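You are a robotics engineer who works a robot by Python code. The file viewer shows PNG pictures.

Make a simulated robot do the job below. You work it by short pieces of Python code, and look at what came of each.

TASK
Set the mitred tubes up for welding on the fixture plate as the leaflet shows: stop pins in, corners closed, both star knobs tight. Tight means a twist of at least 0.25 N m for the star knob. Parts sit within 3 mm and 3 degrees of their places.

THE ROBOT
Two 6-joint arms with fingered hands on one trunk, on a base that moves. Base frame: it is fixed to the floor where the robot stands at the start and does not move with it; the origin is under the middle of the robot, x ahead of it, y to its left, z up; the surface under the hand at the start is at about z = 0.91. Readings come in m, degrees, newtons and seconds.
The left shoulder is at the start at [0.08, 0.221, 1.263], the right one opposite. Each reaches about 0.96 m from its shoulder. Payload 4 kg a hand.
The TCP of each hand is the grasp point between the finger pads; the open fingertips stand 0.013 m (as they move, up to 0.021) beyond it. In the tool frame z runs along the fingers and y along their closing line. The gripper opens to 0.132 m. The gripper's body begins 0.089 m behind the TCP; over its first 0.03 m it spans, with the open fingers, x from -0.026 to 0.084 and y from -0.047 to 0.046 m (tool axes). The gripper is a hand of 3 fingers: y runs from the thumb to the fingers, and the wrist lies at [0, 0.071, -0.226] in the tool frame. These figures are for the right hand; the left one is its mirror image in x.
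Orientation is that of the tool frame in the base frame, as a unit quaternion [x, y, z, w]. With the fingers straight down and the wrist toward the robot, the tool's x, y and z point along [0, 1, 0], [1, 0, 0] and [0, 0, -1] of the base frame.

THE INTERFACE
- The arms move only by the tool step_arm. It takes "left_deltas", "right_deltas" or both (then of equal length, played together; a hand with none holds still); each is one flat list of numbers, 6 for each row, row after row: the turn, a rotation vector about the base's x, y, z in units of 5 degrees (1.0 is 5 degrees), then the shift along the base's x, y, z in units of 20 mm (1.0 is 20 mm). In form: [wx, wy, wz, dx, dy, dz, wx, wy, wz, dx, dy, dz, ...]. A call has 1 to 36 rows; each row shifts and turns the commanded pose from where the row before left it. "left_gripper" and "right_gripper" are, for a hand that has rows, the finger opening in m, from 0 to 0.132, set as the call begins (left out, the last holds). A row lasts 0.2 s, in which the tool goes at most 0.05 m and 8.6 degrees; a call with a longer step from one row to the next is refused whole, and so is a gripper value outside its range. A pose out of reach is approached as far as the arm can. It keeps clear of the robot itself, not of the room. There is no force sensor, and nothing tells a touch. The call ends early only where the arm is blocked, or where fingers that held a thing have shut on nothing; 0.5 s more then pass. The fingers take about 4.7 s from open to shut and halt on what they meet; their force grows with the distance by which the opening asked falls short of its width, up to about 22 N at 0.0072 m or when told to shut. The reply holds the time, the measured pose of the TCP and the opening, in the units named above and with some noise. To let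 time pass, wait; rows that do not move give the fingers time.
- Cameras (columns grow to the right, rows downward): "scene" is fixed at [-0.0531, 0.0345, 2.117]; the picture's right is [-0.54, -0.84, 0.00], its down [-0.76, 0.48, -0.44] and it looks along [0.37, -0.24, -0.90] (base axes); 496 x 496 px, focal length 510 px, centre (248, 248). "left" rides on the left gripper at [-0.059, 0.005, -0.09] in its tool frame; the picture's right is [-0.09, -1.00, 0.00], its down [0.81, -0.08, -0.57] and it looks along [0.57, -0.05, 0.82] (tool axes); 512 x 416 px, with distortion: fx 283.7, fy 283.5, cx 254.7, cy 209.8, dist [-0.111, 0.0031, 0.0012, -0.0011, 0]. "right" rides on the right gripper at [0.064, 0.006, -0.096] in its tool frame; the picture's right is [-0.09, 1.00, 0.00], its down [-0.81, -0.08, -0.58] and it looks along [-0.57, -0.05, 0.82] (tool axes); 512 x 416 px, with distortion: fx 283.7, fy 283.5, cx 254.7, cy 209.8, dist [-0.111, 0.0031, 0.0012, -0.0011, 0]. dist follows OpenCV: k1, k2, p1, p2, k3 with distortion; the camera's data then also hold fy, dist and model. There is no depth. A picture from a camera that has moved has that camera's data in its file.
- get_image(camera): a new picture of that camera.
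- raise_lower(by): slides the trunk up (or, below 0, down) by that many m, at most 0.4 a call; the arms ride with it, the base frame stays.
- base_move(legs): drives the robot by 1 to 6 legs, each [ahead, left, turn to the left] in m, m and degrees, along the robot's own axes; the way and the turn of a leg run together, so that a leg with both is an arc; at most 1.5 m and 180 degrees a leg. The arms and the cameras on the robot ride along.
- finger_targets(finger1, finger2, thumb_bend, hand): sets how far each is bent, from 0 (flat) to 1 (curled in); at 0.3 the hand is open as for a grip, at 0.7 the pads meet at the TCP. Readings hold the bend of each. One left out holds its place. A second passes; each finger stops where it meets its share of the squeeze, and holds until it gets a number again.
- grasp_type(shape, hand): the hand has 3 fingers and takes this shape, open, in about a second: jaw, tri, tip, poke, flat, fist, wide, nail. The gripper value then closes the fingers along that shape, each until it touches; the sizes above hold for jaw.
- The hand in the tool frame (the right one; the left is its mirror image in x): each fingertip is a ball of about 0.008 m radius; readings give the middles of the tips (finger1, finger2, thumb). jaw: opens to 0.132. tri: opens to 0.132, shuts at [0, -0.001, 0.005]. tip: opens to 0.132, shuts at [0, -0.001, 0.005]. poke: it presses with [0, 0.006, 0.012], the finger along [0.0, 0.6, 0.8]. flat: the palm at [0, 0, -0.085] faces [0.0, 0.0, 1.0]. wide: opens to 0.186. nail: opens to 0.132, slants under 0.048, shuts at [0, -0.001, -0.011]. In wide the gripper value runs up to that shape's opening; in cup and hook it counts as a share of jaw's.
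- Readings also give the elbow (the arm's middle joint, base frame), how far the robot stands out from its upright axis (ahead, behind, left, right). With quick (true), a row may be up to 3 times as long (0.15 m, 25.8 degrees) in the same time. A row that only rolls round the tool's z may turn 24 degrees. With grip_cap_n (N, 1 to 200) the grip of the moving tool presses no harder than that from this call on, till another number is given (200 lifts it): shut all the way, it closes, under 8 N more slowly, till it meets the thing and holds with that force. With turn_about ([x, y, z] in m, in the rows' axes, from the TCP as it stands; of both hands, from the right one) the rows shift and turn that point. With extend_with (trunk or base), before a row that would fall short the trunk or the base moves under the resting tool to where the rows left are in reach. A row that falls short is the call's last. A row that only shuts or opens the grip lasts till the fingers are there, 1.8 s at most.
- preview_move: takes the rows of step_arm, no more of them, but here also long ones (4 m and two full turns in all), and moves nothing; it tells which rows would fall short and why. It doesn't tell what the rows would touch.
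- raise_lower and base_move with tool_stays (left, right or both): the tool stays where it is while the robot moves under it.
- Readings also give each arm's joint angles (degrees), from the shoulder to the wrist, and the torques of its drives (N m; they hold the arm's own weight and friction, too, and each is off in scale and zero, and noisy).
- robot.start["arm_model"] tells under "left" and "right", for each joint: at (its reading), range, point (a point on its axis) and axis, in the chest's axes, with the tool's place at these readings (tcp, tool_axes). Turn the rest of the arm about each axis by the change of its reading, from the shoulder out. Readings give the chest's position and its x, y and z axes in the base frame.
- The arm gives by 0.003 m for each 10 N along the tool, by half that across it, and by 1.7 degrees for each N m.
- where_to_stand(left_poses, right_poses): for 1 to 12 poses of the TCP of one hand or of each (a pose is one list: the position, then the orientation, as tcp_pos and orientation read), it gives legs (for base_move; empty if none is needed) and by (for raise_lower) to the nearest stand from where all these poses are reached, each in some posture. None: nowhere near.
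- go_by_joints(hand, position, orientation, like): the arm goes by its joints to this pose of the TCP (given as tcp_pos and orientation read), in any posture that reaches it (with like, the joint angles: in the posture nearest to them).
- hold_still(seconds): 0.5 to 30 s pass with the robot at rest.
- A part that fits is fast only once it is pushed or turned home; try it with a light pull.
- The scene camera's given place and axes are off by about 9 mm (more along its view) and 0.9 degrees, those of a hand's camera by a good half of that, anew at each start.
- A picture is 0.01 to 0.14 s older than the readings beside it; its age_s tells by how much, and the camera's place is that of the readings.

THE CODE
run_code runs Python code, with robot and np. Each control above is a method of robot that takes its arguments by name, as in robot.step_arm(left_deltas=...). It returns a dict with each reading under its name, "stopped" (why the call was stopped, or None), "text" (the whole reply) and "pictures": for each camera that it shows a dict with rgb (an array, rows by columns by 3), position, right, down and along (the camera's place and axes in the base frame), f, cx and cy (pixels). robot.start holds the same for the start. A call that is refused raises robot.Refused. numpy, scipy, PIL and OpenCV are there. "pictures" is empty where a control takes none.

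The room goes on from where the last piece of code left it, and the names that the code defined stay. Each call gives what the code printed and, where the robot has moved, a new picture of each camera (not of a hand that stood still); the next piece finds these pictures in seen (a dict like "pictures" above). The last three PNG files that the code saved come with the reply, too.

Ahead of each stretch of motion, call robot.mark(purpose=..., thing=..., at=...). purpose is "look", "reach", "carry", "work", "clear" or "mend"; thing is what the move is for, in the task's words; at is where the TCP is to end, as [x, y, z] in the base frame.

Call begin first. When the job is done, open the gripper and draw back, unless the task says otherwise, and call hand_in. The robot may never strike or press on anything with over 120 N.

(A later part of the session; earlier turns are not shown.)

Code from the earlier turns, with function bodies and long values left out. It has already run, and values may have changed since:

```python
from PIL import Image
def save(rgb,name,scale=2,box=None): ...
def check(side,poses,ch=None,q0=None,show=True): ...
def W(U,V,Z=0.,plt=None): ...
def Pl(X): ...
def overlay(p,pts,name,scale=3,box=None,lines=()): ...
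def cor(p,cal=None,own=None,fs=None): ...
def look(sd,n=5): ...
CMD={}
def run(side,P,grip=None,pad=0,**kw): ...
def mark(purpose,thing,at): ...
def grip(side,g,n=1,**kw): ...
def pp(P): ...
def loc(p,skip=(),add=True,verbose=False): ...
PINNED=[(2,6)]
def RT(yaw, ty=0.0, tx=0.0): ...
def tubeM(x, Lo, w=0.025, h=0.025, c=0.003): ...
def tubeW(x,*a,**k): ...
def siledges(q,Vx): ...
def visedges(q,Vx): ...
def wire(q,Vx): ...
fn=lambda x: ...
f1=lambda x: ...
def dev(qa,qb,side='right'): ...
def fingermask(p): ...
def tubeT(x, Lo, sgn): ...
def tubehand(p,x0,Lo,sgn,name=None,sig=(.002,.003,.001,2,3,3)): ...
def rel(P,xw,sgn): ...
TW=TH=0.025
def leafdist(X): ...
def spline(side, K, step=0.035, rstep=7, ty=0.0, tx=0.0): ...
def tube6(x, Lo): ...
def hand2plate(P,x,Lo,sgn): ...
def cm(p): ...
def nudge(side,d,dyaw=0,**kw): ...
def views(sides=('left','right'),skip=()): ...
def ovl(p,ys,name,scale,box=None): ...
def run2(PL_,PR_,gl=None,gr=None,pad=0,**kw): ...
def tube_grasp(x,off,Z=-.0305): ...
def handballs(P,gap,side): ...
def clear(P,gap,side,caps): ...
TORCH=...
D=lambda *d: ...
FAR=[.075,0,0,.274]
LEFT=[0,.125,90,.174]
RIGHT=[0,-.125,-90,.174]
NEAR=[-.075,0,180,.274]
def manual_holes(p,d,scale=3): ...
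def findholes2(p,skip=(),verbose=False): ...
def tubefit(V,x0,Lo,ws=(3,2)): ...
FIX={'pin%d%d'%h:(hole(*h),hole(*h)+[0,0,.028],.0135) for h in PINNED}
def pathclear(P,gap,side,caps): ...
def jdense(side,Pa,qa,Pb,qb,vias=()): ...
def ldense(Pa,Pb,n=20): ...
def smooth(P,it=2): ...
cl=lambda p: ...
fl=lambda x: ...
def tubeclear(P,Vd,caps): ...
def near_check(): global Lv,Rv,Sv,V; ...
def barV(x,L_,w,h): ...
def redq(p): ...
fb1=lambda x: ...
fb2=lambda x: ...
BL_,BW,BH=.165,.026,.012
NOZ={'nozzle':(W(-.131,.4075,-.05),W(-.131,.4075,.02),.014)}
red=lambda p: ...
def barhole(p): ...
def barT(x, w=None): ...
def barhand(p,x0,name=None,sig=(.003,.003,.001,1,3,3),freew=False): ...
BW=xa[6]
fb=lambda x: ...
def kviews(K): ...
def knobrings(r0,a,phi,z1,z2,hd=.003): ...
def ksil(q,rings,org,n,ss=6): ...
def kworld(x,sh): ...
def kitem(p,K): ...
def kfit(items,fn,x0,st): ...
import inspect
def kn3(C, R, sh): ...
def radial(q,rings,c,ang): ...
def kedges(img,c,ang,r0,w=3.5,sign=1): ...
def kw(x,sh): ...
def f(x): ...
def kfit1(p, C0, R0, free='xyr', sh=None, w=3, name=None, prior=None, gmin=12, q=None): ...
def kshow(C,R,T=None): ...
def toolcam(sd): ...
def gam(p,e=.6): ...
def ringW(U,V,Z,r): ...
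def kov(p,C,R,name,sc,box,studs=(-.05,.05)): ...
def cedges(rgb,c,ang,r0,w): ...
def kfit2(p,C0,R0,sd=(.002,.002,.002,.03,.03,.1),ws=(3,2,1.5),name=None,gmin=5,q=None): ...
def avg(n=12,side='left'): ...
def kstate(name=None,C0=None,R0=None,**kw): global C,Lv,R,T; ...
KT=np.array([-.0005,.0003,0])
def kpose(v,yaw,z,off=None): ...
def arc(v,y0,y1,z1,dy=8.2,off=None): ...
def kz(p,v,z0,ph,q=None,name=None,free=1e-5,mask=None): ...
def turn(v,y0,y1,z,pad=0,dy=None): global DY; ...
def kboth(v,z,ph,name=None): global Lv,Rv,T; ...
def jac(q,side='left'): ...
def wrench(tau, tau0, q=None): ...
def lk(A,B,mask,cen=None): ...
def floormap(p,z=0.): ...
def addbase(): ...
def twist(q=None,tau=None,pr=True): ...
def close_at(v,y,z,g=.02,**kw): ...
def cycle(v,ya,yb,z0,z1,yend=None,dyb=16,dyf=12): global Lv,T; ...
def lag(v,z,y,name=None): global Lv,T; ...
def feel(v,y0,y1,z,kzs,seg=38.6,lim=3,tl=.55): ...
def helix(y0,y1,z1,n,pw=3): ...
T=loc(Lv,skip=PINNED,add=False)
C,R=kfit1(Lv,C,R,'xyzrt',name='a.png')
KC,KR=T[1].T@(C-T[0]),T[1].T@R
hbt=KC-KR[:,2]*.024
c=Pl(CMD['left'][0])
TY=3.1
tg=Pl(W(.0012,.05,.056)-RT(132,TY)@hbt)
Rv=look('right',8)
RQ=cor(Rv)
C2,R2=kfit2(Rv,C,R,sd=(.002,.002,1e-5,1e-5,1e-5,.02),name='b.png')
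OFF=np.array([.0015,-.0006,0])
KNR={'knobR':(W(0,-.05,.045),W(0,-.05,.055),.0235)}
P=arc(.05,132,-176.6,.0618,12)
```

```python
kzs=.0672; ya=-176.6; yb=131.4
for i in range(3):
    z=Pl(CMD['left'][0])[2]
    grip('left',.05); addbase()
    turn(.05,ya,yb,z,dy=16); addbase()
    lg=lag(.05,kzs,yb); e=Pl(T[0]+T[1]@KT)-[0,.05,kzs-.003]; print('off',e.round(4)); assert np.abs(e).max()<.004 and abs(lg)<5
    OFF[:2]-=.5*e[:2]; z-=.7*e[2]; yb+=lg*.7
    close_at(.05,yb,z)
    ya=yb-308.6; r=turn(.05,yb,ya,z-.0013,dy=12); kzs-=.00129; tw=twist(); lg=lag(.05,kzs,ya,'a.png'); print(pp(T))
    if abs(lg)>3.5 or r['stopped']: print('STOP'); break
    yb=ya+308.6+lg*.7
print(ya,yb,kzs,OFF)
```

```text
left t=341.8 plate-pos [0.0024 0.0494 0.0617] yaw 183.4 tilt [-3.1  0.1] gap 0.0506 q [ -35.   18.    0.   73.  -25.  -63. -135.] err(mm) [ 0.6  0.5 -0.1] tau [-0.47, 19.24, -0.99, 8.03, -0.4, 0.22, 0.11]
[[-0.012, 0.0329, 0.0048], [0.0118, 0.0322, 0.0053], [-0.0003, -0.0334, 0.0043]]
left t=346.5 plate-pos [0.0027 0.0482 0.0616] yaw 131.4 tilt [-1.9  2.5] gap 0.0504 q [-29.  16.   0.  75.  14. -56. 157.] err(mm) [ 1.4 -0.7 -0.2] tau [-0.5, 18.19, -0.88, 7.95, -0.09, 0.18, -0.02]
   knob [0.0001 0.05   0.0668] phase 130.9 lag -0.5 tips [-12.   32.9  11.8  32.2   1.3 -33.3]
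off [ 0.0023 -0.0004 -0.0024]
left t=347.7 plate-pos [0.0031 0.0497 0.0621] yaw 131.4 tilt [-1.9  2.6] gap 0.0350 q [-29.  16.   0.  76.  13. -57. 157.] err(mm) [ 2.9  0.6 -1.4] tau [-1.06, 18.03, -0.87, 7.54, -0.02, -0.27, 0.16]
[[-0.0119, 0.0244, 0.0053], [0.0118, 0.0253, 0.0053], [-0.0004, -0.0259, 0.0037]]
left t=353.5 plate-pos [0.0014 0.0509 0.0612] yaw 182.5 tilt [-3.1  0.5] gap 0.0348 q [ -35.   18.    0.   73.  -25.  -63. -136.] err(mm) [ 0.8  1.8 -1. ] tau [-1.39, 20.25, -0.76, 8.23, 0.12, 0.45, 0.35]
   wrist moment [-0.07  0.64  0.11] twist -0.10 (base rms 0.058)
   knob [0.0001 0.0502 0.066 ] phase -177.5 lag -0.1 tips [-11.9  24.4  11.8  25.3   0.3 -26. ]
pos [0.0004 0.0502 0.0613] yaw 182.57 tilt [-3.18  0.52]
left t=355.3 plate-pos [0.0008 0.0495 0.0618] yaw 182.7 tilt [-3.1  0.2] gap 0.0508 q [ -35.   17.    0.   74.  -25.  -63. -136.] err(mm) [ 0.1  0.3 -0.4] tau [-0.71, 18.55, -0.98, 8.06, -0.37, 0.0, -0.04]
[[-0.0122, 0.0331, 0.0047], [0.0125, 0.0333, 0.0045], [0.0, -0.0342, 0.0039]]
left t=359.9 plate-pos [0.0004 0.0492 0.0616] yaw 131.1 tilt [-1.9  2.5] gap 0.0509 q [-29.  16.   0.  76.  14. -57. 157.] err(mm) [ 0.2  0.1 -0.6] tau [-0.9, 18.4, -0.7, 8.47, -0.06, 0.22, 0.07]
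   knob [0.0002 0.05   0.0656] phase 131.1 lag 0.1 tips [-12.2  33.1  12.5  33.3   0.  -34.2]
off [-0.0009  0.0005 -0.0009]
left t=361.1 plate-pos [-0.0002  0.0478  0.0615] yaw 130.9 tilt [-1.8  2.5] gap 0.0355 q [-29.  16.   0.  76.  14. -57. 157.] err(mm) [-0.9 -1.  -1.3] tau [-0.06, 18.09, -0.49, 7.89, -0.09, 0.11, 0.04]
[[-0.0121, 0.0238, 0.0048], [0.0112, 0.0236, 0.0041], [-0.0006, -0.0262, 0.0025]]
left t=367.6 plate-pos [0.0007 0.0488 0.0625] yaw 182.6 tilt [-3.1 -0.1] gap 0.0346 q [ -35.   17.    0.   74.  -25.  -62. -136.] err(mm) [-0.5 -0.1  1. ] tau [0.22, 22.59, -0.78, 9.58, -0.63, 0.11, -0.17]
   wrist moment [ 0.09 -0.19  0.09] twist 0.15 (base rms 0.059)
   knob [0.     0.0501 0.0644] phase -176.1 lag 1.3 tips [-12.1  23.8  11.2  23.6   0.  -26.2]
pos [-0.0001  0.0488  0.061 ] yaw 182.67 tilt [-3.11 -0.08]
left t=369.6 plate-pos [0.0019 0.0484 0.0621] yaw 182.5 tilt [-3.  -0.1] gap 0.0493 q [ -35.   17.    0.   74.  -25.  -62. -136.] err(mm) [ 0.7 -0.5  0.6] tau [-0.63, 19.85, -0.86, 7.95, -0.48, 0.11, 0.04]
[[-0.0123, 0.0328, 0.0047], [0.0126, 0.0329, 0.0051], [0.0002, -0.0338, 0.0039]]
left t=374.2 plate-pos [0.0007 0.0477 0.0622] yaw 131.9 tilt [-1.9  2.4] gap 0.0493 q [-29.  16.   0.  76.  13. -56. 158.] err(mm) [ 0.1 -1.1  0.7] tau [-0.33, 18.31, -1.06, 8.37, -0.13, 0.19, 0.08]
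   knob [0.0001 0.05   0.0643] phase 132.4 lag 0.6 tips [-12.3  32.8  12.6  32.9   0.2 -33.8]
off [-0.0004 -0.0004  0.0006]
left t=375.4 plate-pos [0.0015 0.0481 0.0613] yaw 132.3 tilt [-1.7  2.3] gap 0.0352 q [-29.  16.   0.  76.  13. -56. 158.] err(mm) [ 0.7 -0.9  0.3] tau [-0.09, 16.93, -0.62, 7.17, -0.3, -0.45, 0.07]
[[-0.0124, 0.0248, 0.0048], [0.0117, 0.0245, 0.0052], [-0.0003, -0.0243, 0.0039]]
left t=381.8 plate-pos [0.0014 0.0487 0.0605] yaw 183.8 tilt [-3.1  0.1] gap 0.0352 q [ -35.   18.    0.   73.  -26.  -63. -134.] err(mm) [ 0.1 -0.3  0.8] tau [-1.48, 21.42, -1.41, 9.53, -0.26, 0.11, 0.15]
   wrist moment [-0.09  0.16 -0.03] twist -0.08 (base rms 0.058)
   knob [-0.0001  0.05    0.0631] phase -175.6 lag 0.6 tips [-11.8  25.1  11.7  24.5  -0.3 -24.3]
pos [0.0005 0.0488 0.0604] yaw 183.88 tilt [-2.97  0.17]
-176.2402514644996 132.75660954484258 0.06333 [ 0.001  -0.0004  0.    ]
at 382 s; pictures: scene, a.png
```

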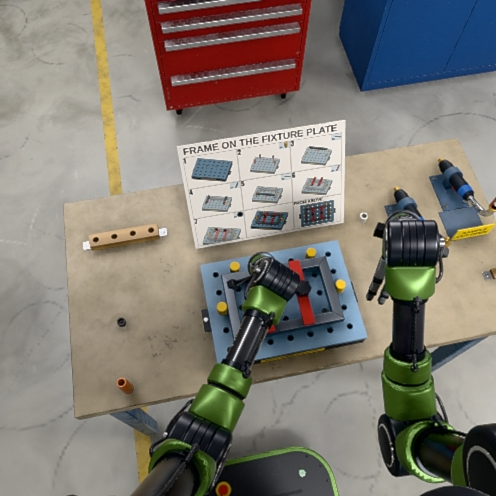

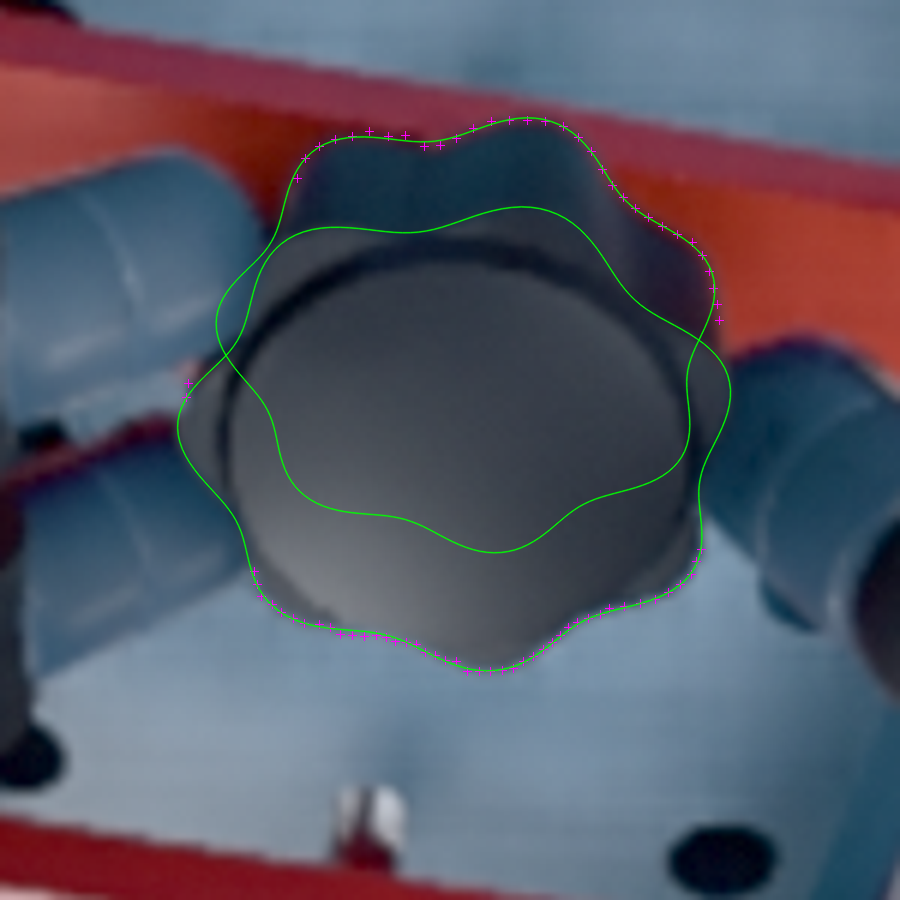

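```python
kzs=.0631; z=Pl(CMD['left'][0])[2]
grip('left',.05); addbase()
turn(.05,ya,yb,z,dy=16); addbase()
lg=lag(.05,kzs,yb); e=Pl(T[0]+T[1]@KT)-[0,.05,kzs-.003]; print('off',e.round(4)); assert np.abs(e).max()<.004 and abs(lg)<5
OFF[:2]-=.4*e[:2]; z-=.7*e[2]; yb+=lg*.7
close_at(.05,yb,z)
y1=yb-190; turn(.05,yb,y1,z-.0008,dy=12); tw=twist(); lg=lag(.05,kzs-.0008,y1,'a.png'); YAW=y1
if abs(lg)<3.5: YAW=feel(.05,y1,y1-128,z-.0008,kzs-.0008,seg=32,lim=3.5,tl=.6)
print(YAW)
```

```text
left t=383.9 plate-pos [0.0003 0.049  0.0615] yaw 183.7 tilt [-3.   0.3] gap 0.0493 q [ -35.   18.    0.   73.  -26.  -63. -135.] err(mm) [-1.  -0.   1.8] tau [-0.02, 19.98, -0.88, 7.14, -0.39, 0.13, 0.06]
[[-0.0126, 0.0325, 0.0061], [0.0117, 0.0319, 0.0058], [-0.0008, -0.0343, 0.0036]]
left t=388.6 plate-pos [0.0012 0.0499 0.061 ] yaw 132.4 tilt [-2.1  2.2] gap 0.0493 q [-29.  16.   0.  76.  13. -56. 158.] err(mm) [0.3 0.9 1.3] tau [-0.52, 18.17, -0.81, 8.03, -0.08, 0.26, 0.02]
   knob [0.0001 0.05   0.063 ] phase 132.8 lag 0.4 tips [-12.6  32.5  11.7  31.9  -0.8 -34.3]
off [-0.0006  0.001   0.0008]
left t=389.7 plate-pos [0.0016 0.0486 0.0595] yaw 132.9 tilt [-2.   2.1] gap 0.0351 q [-29.  16.   0.  76.  12. -56. 159.] err(mm) [ 0.5 -0.   0.3] tau [-0.56, 17.46, -1.04, 8.1, -0.08, -0.01, 0.13]
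[[-0.0123, 0.0231, 0.0043], [0.0113, 0.023, 0.0052], [0.0002, -0.0263, 0.0035]]
left t=393.6 plate-pos [-0.0002  0.0492  0.0594] yaw 303.1 tilt [ 1.1 -2.5] gap 0.0342 q [ -33.   40.    0.   37.  -14. -111.  -24.] err(mm) [-1.7 -0.5  1. ] tau [0.4, 28.85, -1.16, 8.01, -0.6, -0.06, 0.31]
   wrist moment [-0.32  0.47  0.02] twist -0.13 (base rms 0.056)
   knob [-0.0002  0.0499  0.0623] phase -56.9 lag 0.0 tips [-12.1  22.4  12.1  23.2   0.1 -26.6]
left t=394.7 plate-pos [0.     0.0495 0.0594] yaw 270.8 tilt [-0.7 -3.2] gap 0.0338 q [ -36.   34.    0.   47.  -29. -104.  -54.] err(mm) [-1.7  0.   1.2] tau [-0.15, 27.97, -1.1, 8.63, -0.9, 0.14, 0.32]
   wrist moment [0.   0.69 0.19] twist -0.03 (base rms 0.056)
   knob [-0.0004  0.05    0.0622] phase -89.1 lag 0.0 tips [-12.8  24.2  12.1  23.2   1.1 -25.5]
left t=396.7 plate-pos [0.0016 0.0507 0.0601] yaw 239.0 tilt [-1.8 -2.6] gap 0.0339 q [-37.  27.   0.  59. -37. -90. -82.] err(mm) [-0.2  1.6  2. ] tau [0.17, 27.01, -0.56, 9.1, -1.03, 0.34, 0.3]
   wrist moment [0.4  0.65 0.19] twist -0.02 (base rms 0.056)
   knob [-0.0005  0.0503  0.0624] phase -120.8 lag 0.3 tips [-12.8  24.2  12.1  23.2   1.1 -25.5]
left t=397.9 plate-pos [0.0023 0.0489 0.0601] yaw 207.5 tilt [-2.7 -1.1] gap 0.0333 q [ -37.   21.    0.   68.  -35.  -74. -110.] err(mm) [0.6 0.  2.1] tau [1.07, 21.46, -0.52, 8.87, -0.89, -0.02, -0.57]
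   wrist moment [ 0.2  -0.42  0.42] twist 0.55 (base rms 0.056)
   knob [-0.      0.0501  0.0619] phase -143.1 lag 9.4 tips [-11.6  25.   12.1  23.2   0.3 -24.9]
STOP None
-152.96470366582597
at 398 s; pictures: scene, left, a.png
```

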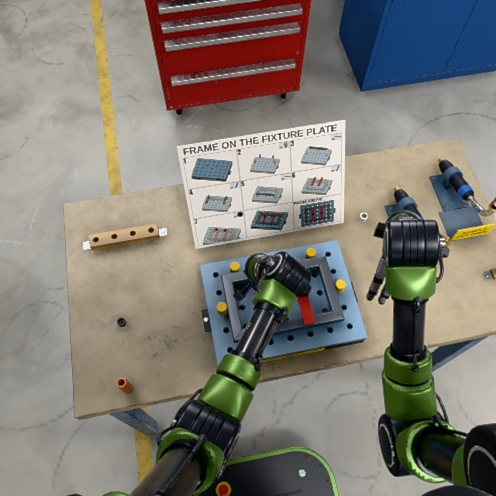

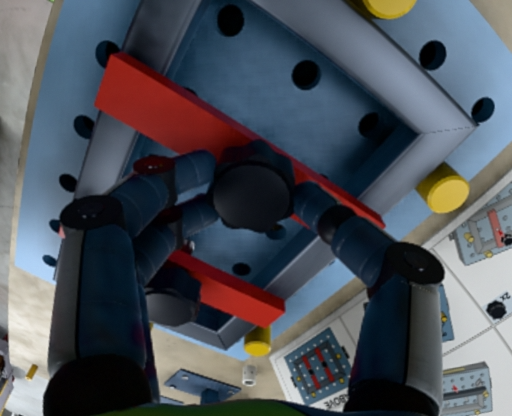

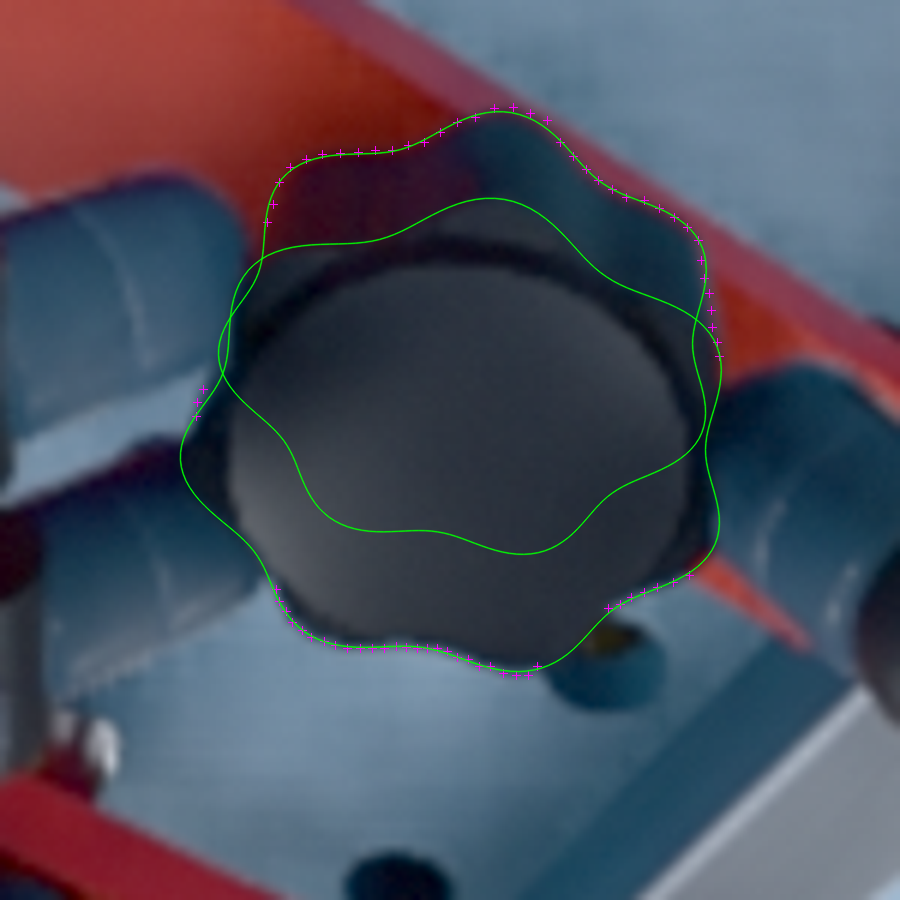

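```python
grip('left',.015,grip_cap_n=200); z=Pl(CMD['left'][0])[2]
turn(.05,YAW,YAW-16,z,dy=4); YAW-=16; twist(); lag(.05,.0618,YAW+8,'a.png')
```

```text
left t=398.4 plate-pos [0.0023 0.0489 0.0598] yaw 207.5 tilt [-2.6 -1.1] gap 0.0330 q [ -37.   21.    0.   68.  -35.  -74. -110.] err(mm) [0.6 0.  1.8] tau [0.98, 20.69, -1.24, 8.57, -1.02, -0.2, -0.6]
[[-0.012, 0.0247, 0.0058], [0.0121, 0.0232, 0.0055], [-0.0005, -0.0233, 0.0026]]
left t=399.7 plate-pos [0.0021 0.0483 0.0598] yaw 192.1 tilt [-3.1 -0.5] gap 0.0330 q [ -36.   19.    0.   71.  -30.  -66. -125.] err(mm) [ 0.5 -0.5  1.9] tau [1.82, 20.83, -0.87, 8.91, -1.4, 0.04, -1.2]
   wrist moment [ 0.37 -1.    0.75] twist 1.07 (base rms 0.056)
   knob [-0.0001  0.0499  0.0618] phase -157.0 lag 10.8 tips [-12.   24.7  12.1  23.2  -0.5 -23.3]
at 400 s; pictures: scene, left, a.png
```

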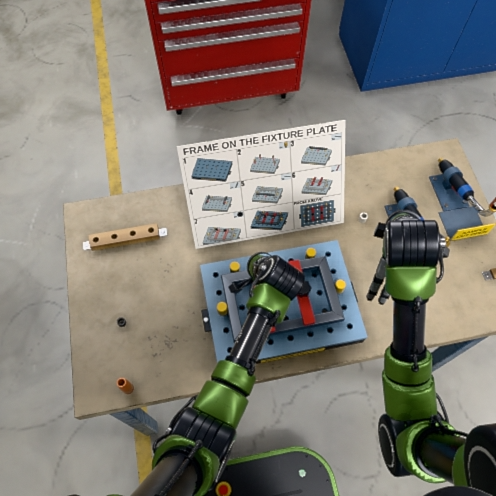

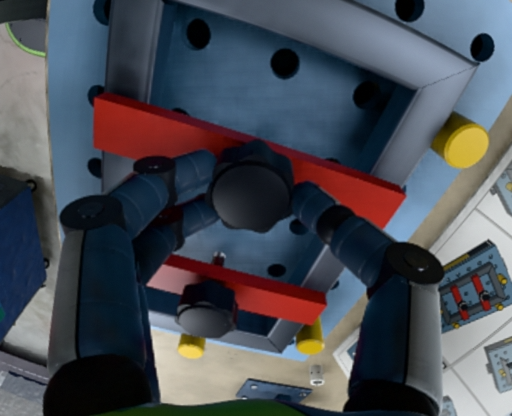

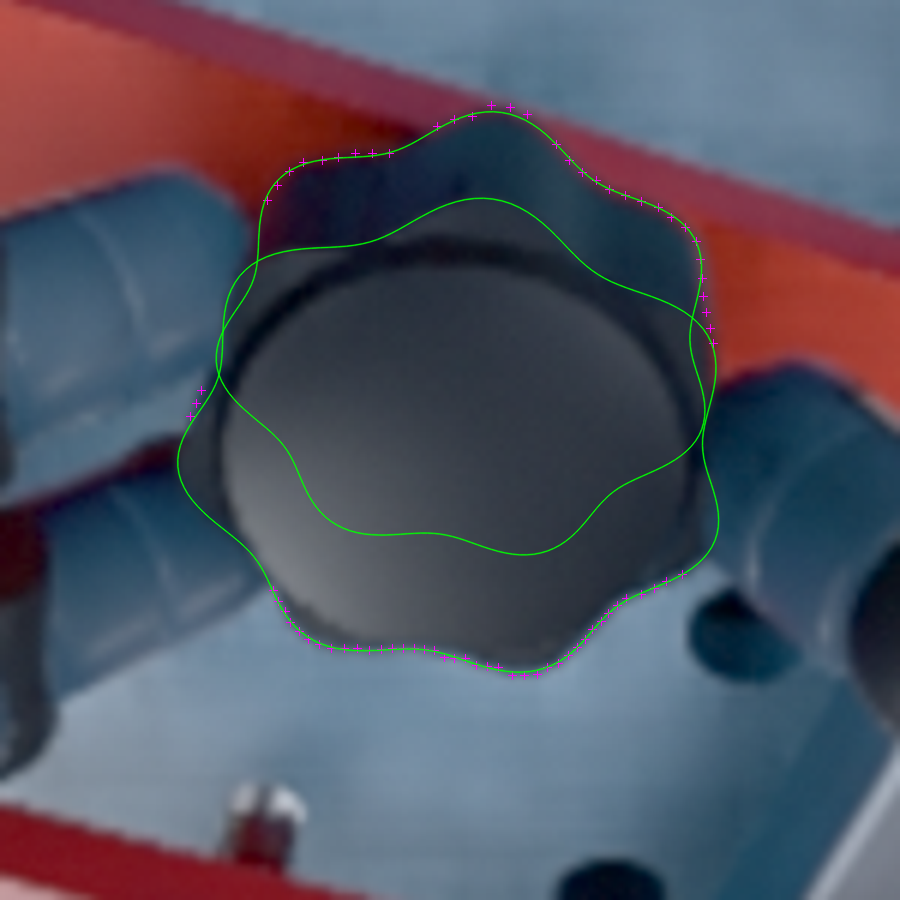

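```python
c=Pl(CMD['left'][0])
P=spline('left',[(c[0],c[1],c[2],YAW,TY,0),(c[0],c[1]+.002,.11,YAW,TY,0),(-.012,.11,.2,YAW,1.5,0),(-.03,.22,.25,YAW,0,0)])
assert check('left',P); pathclear(P[2:],.132,'left',{**FIX,**KNR,**NOZ})
mark('clear','star knob',P[-1][0])
grip('left',.062); lag(.05,.0618,YAW+8)
run('left',P,grip=.132,pad=1)
Lv,Rv,Sv=views()
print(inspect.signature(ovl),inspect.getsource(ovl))
BARS=[barV([0,v,90,.025],BL_,BW,BH) for v in(.05,-.05)]
ovl(Sv,[FAR,LEFT,RIGHT,NEAR],'b.png',9,(205,240,375,365)); save(Lv['rgb'],'a.png',2.5); save(Rv['rgb'],'c.png',4,(130,25,410,300))
```

```text
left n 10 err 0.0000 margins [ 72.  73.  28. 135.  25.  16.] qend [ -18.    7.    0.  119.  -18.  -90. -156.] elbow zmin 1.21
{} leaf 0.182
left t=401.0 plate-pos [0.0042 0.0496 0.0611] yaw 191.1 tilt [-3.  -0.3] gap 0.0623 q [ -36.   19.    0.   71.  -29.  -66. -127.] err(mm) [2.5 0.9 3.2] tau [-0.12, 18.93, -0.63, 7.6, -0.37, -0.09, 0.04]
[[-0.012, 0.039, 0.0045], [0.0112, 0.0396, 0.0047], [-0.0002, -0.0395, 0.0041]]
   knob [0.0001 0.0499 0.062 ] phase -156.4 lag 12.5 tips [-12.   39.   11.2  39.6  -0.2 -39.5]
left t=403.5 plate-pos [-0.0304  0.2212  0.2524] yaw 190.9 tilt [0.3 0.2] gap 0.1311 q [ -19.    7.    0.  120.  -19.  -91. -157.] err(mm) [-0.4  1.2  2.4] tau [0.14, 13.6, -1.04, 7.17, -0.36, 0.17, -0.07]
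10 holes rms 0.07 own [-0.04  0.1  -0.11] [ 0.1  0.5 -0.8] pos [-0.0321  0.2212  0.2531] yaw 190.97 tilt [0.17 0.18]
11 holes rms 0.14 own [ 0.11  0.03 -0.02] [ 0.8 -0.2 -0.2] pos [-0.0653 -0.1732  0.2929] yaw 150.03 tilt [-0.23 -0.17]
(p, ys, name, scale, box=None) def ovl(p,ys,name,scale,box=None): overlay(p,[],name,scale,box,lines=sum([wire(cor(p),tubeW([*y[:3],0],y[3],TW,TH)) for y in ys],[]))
at 404 s; pictures: scene, left, b.png, a.png, c.png
```

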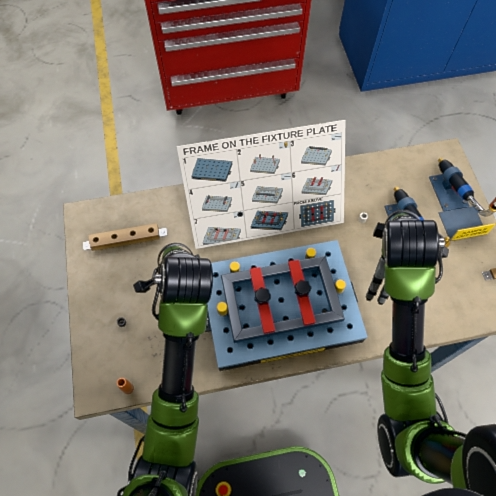

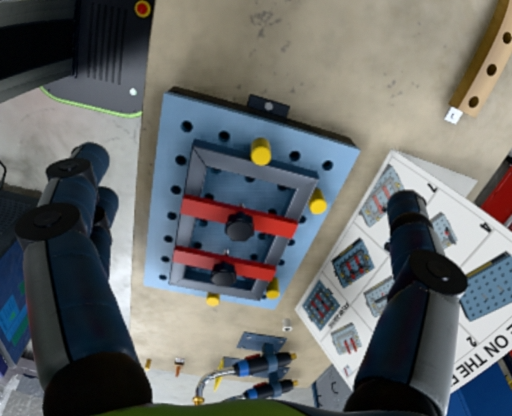

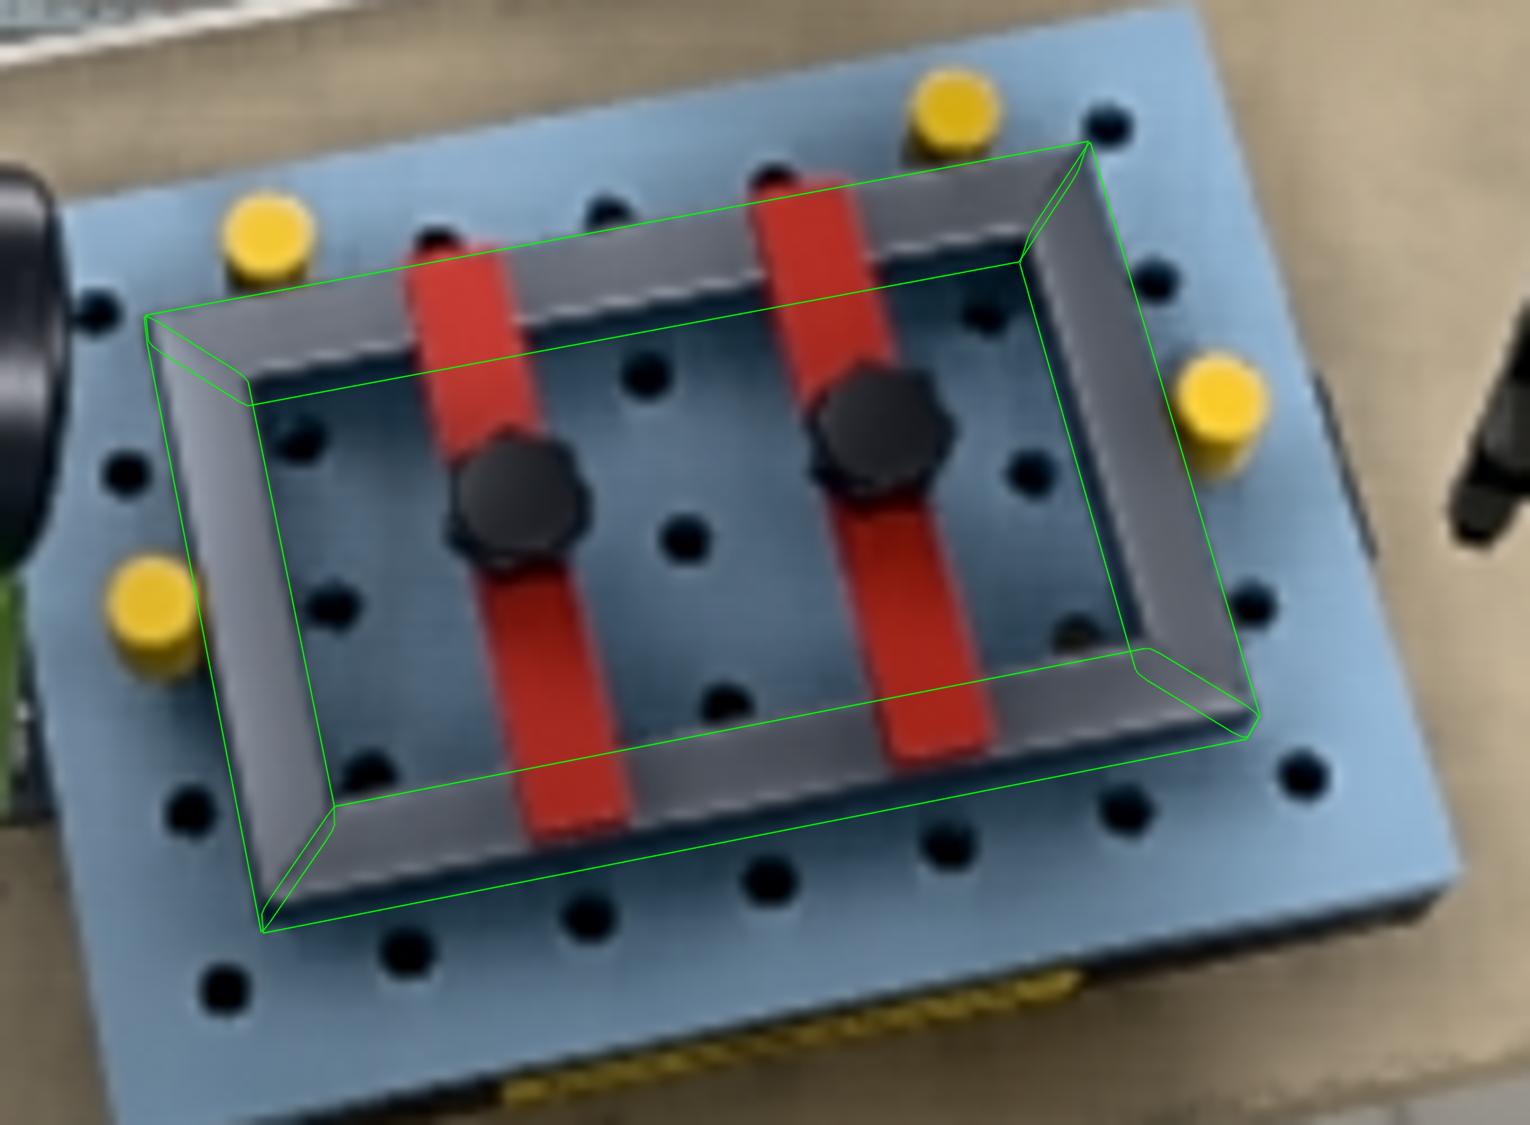

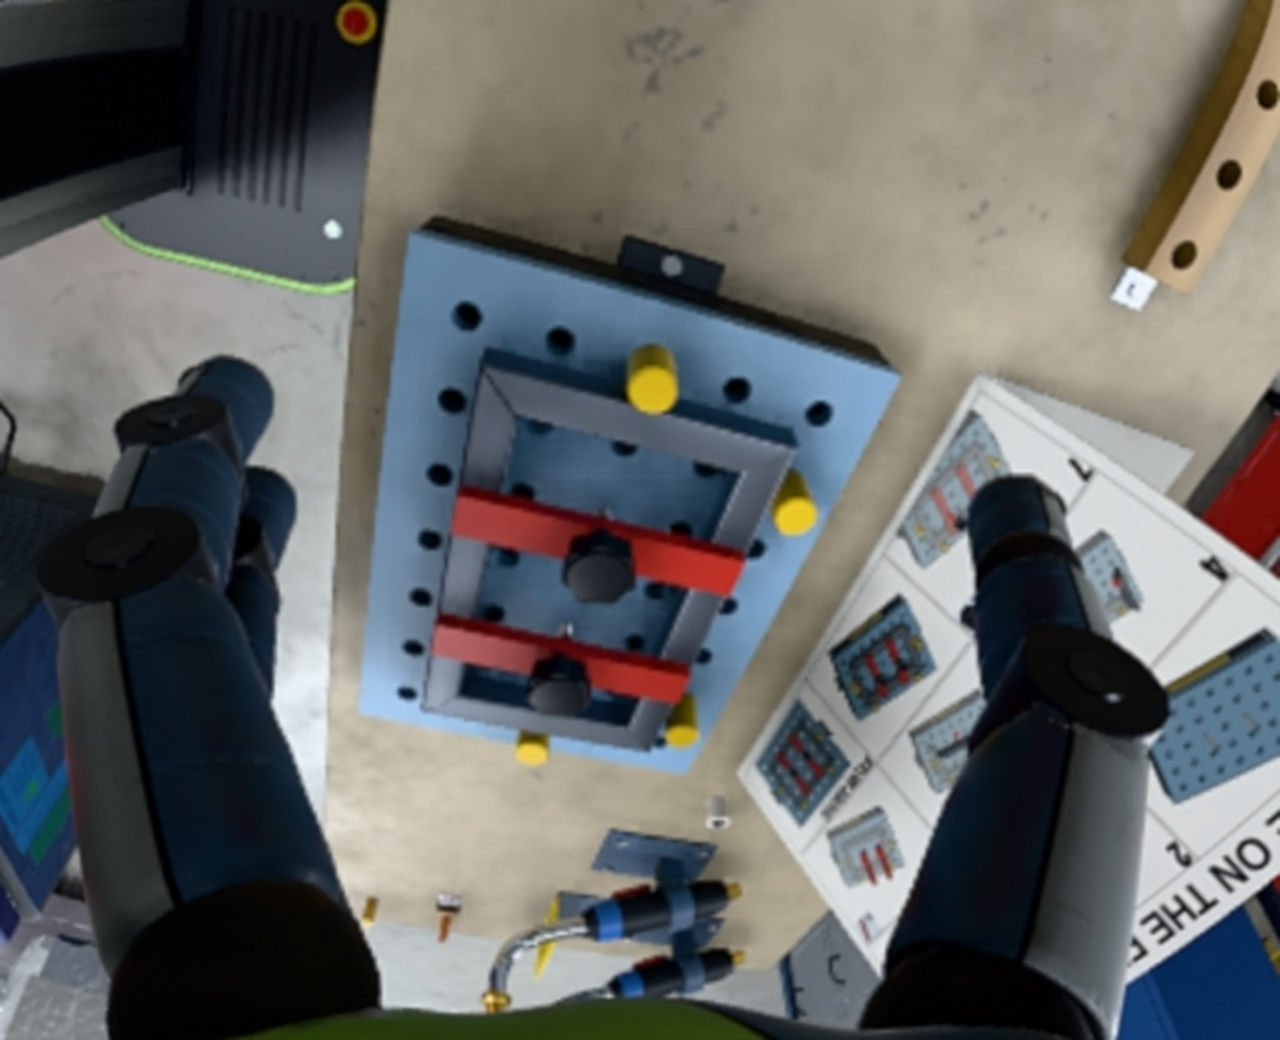

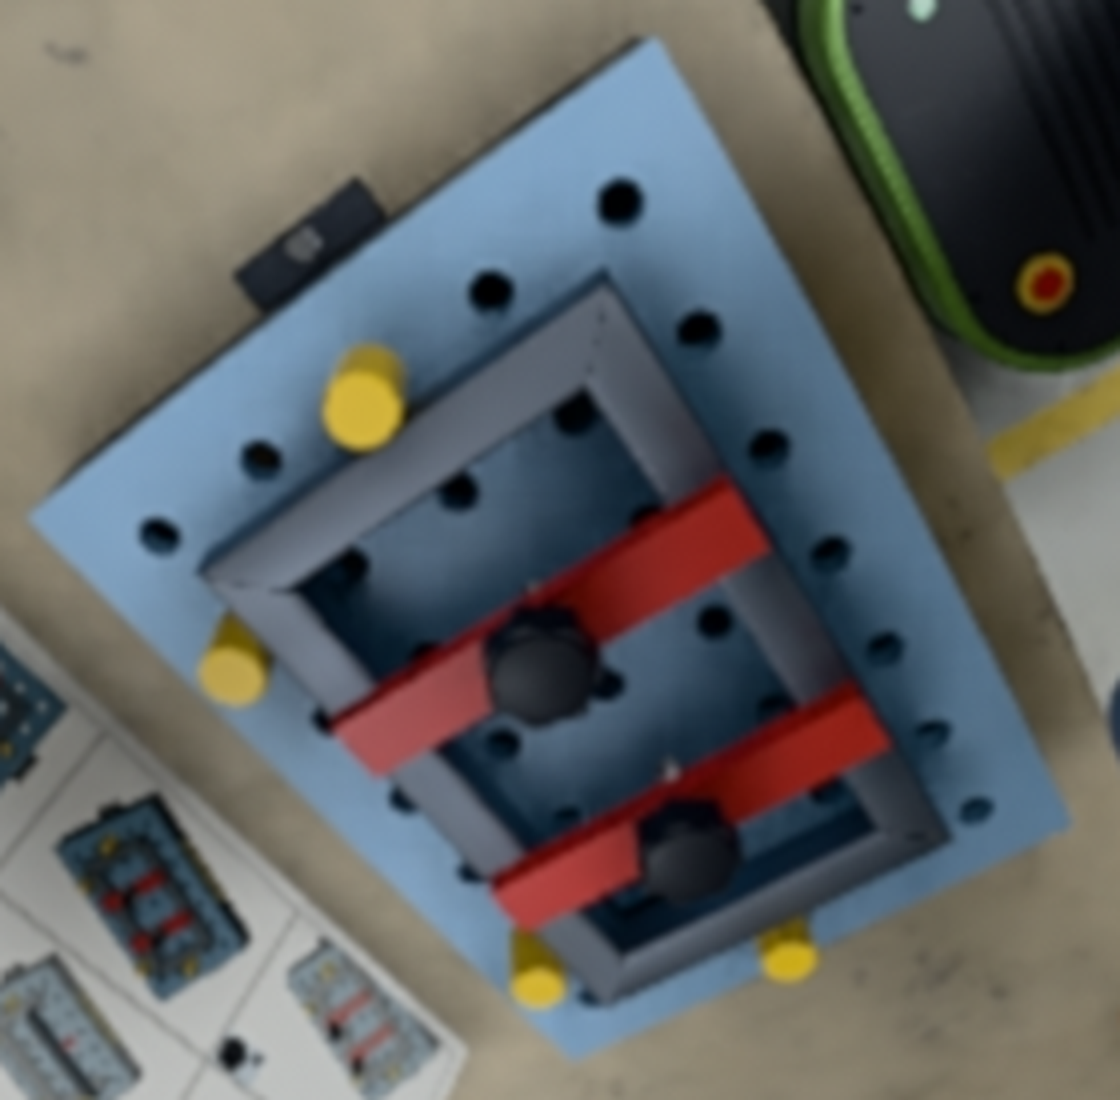

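```python
def final(p,name,sc,box):
    q=cor(p); L=sum([wire(q,tubeW([*y[:3],0],y[3],TW,TH)) for y in [FAR,LEFT,RIGHT,NEAR]],[])+sum([wire(q,B_) for B_ in BARS],[]); overlay(gam(p,.8),[],name,sc,box,L)
final(Lv,'a.png',7,(160,130,335,312)); final(Rv,'b.png',6,(172,85,375,282))
for p in(Lv,Rv):
    kz(p,.05,.062,-156.4); kz(p,-.05,.062,-52.7)
Image.fromarray(np.hstack([np.uint8(robot.start['pictures']['scene']['rgb']),np.uint8(np.clip(Sv['rgb'],0,255))])).resize((1984,992),Image.LANCZOS).save('c.png')
```

```text
n 120 rms 0.29 knob [-0.     0.05   0.062] phase -156.3 lean [ 0. -0.]
n 90 rms 0.43 knob [-0.     -0.05    0.0619] phase -54.6 lean [0. 0.]
n 86 rms 0.47 knob [0.     0.05   0.0623] phase -156.7 lean [-0.  0.]
n 111 rms 0.49 knob [ 0.     -0.05    0.0618] phase -53.2 lean [-0.  0.]
at 404 s; pictures: a.png, b.png, c.png
```

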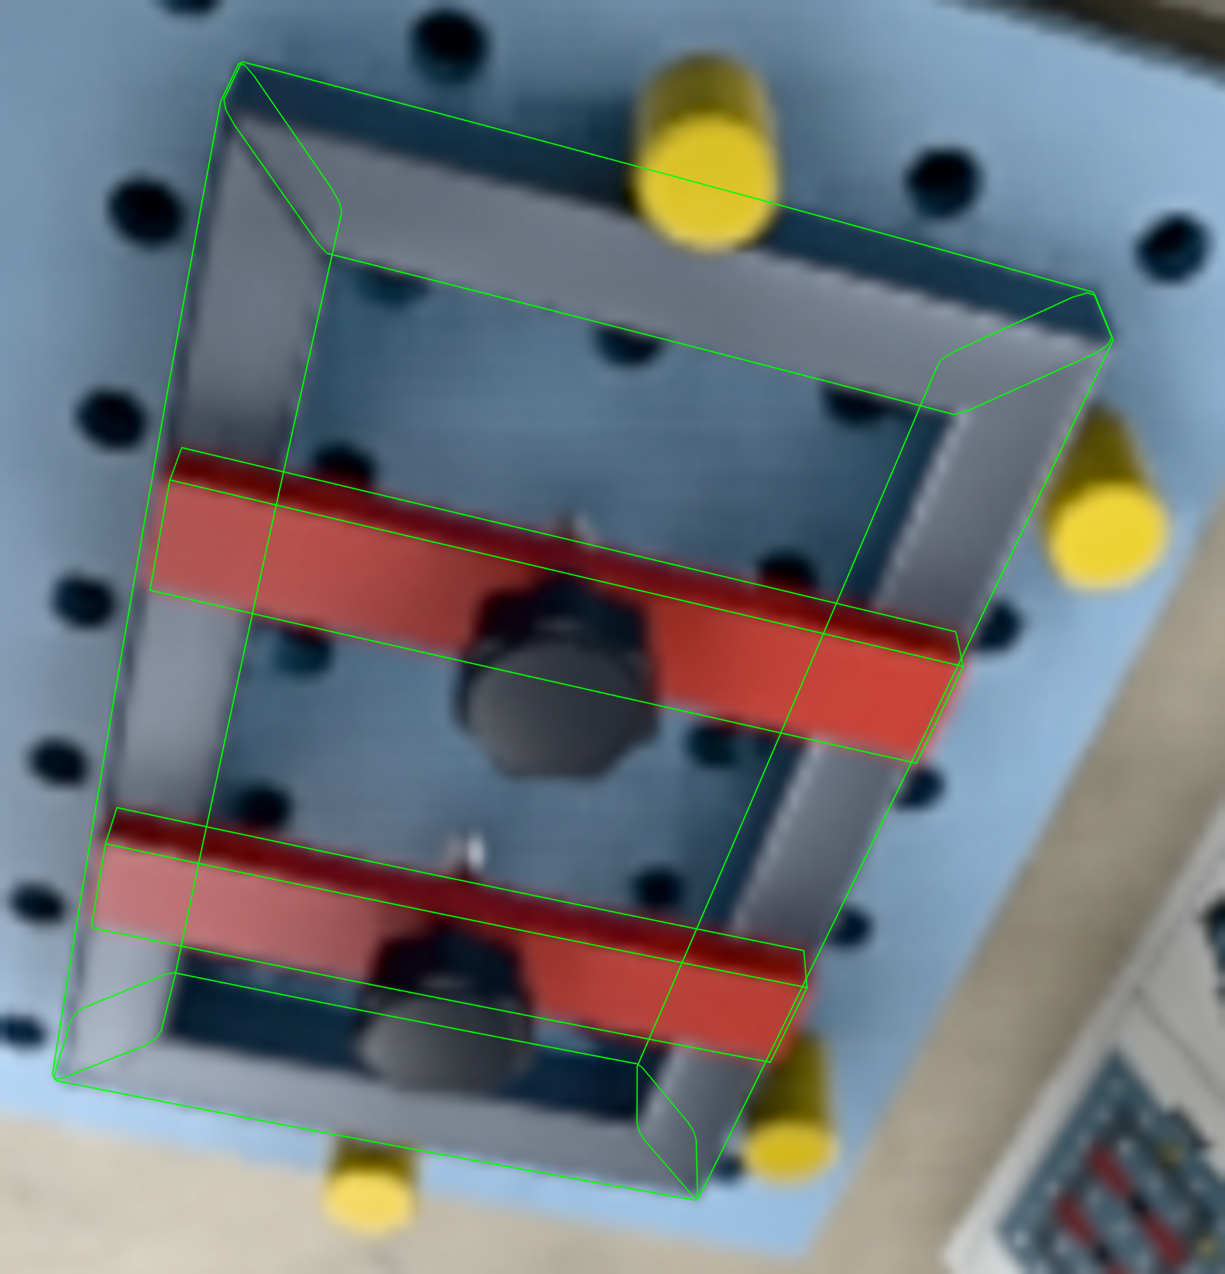

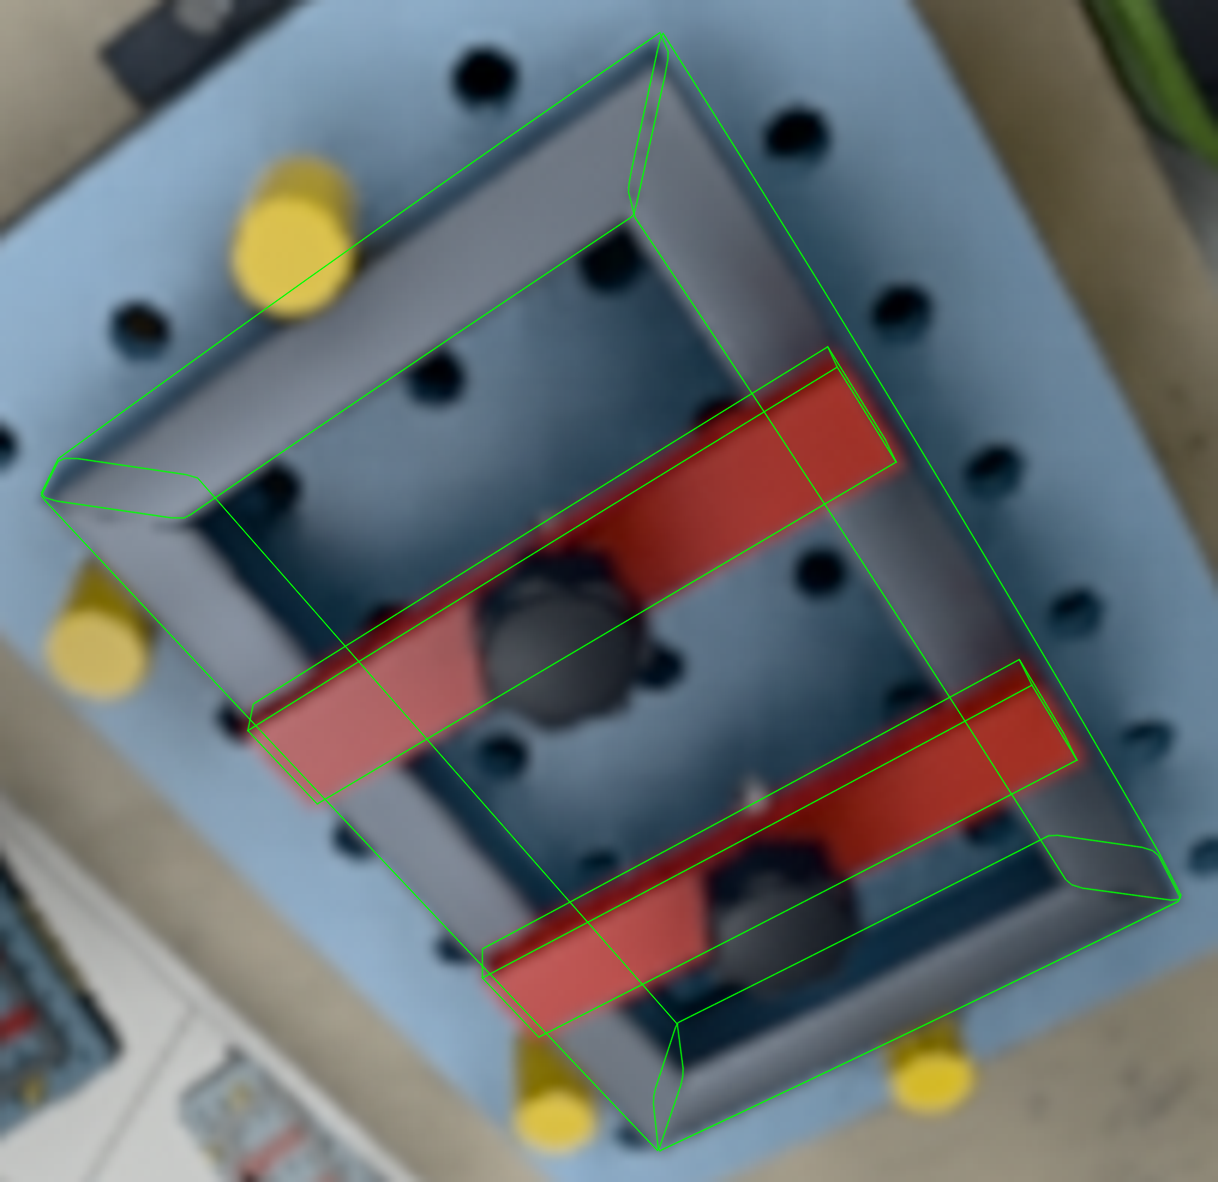

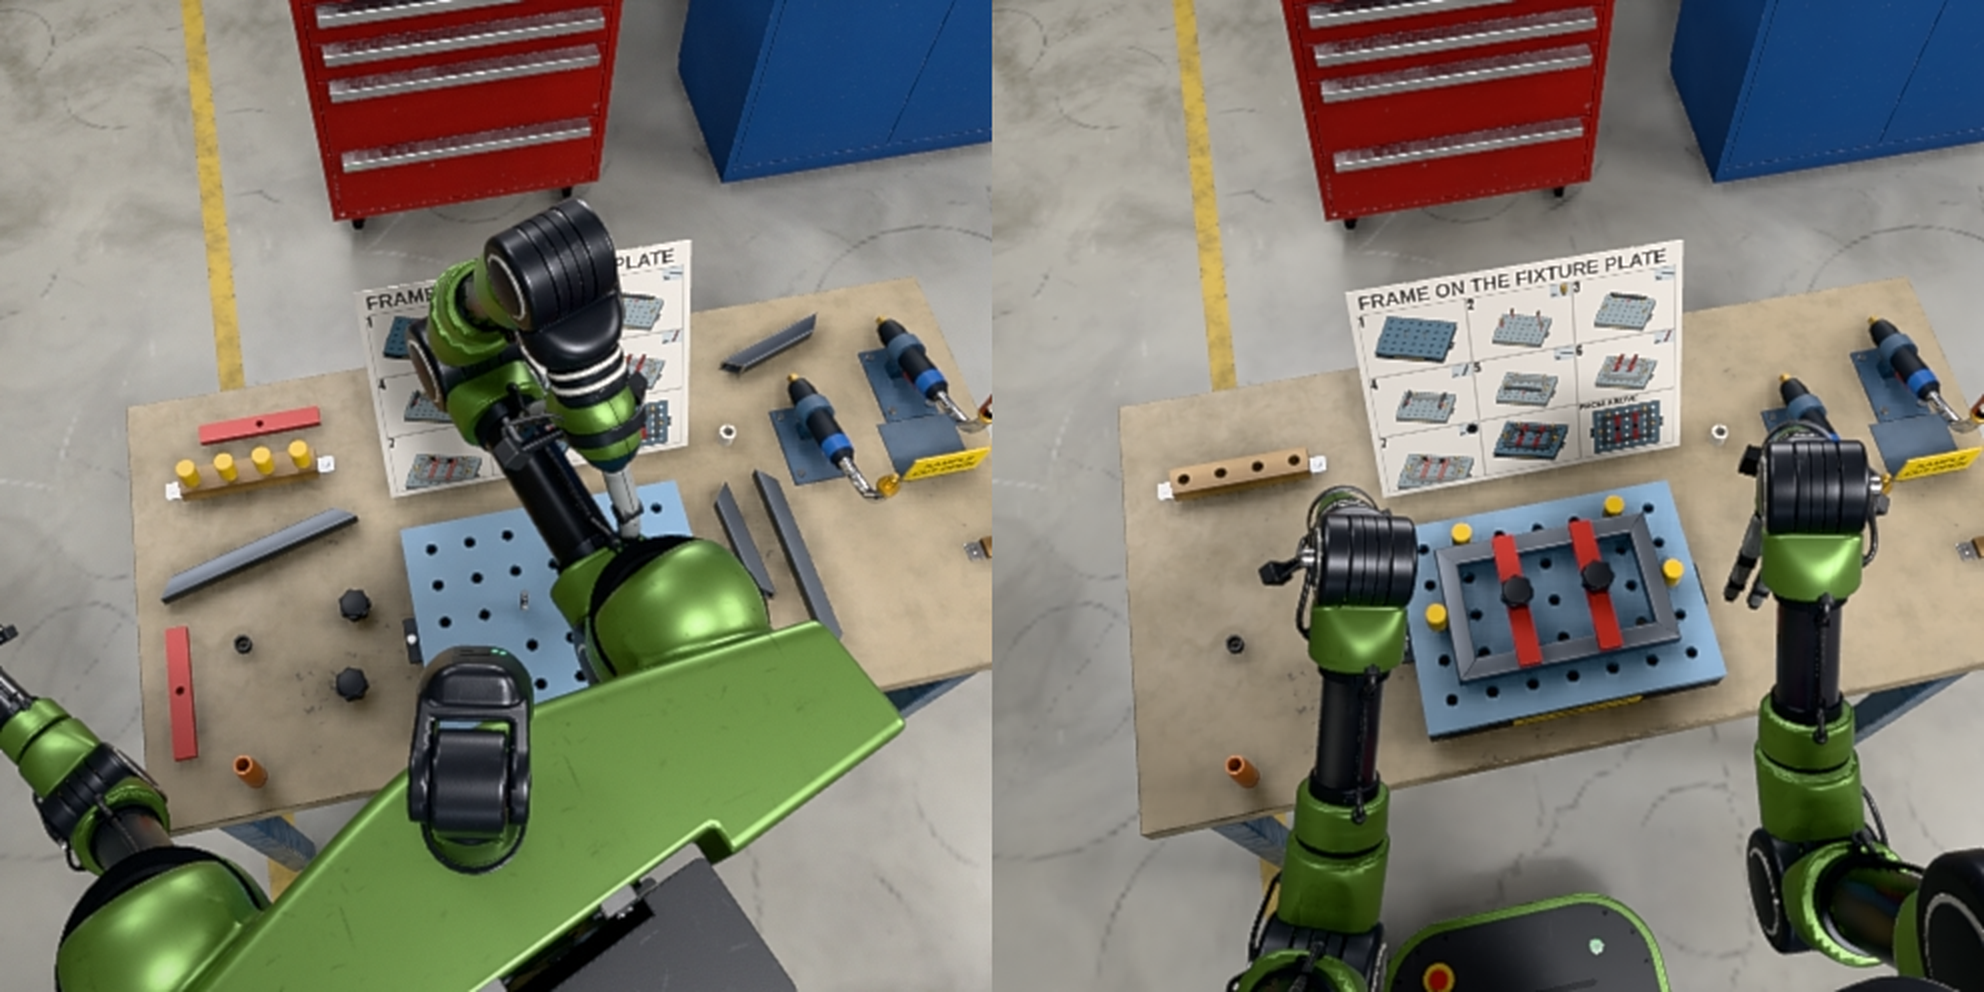

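Request:
hand_in()

```text
Handed in.
```

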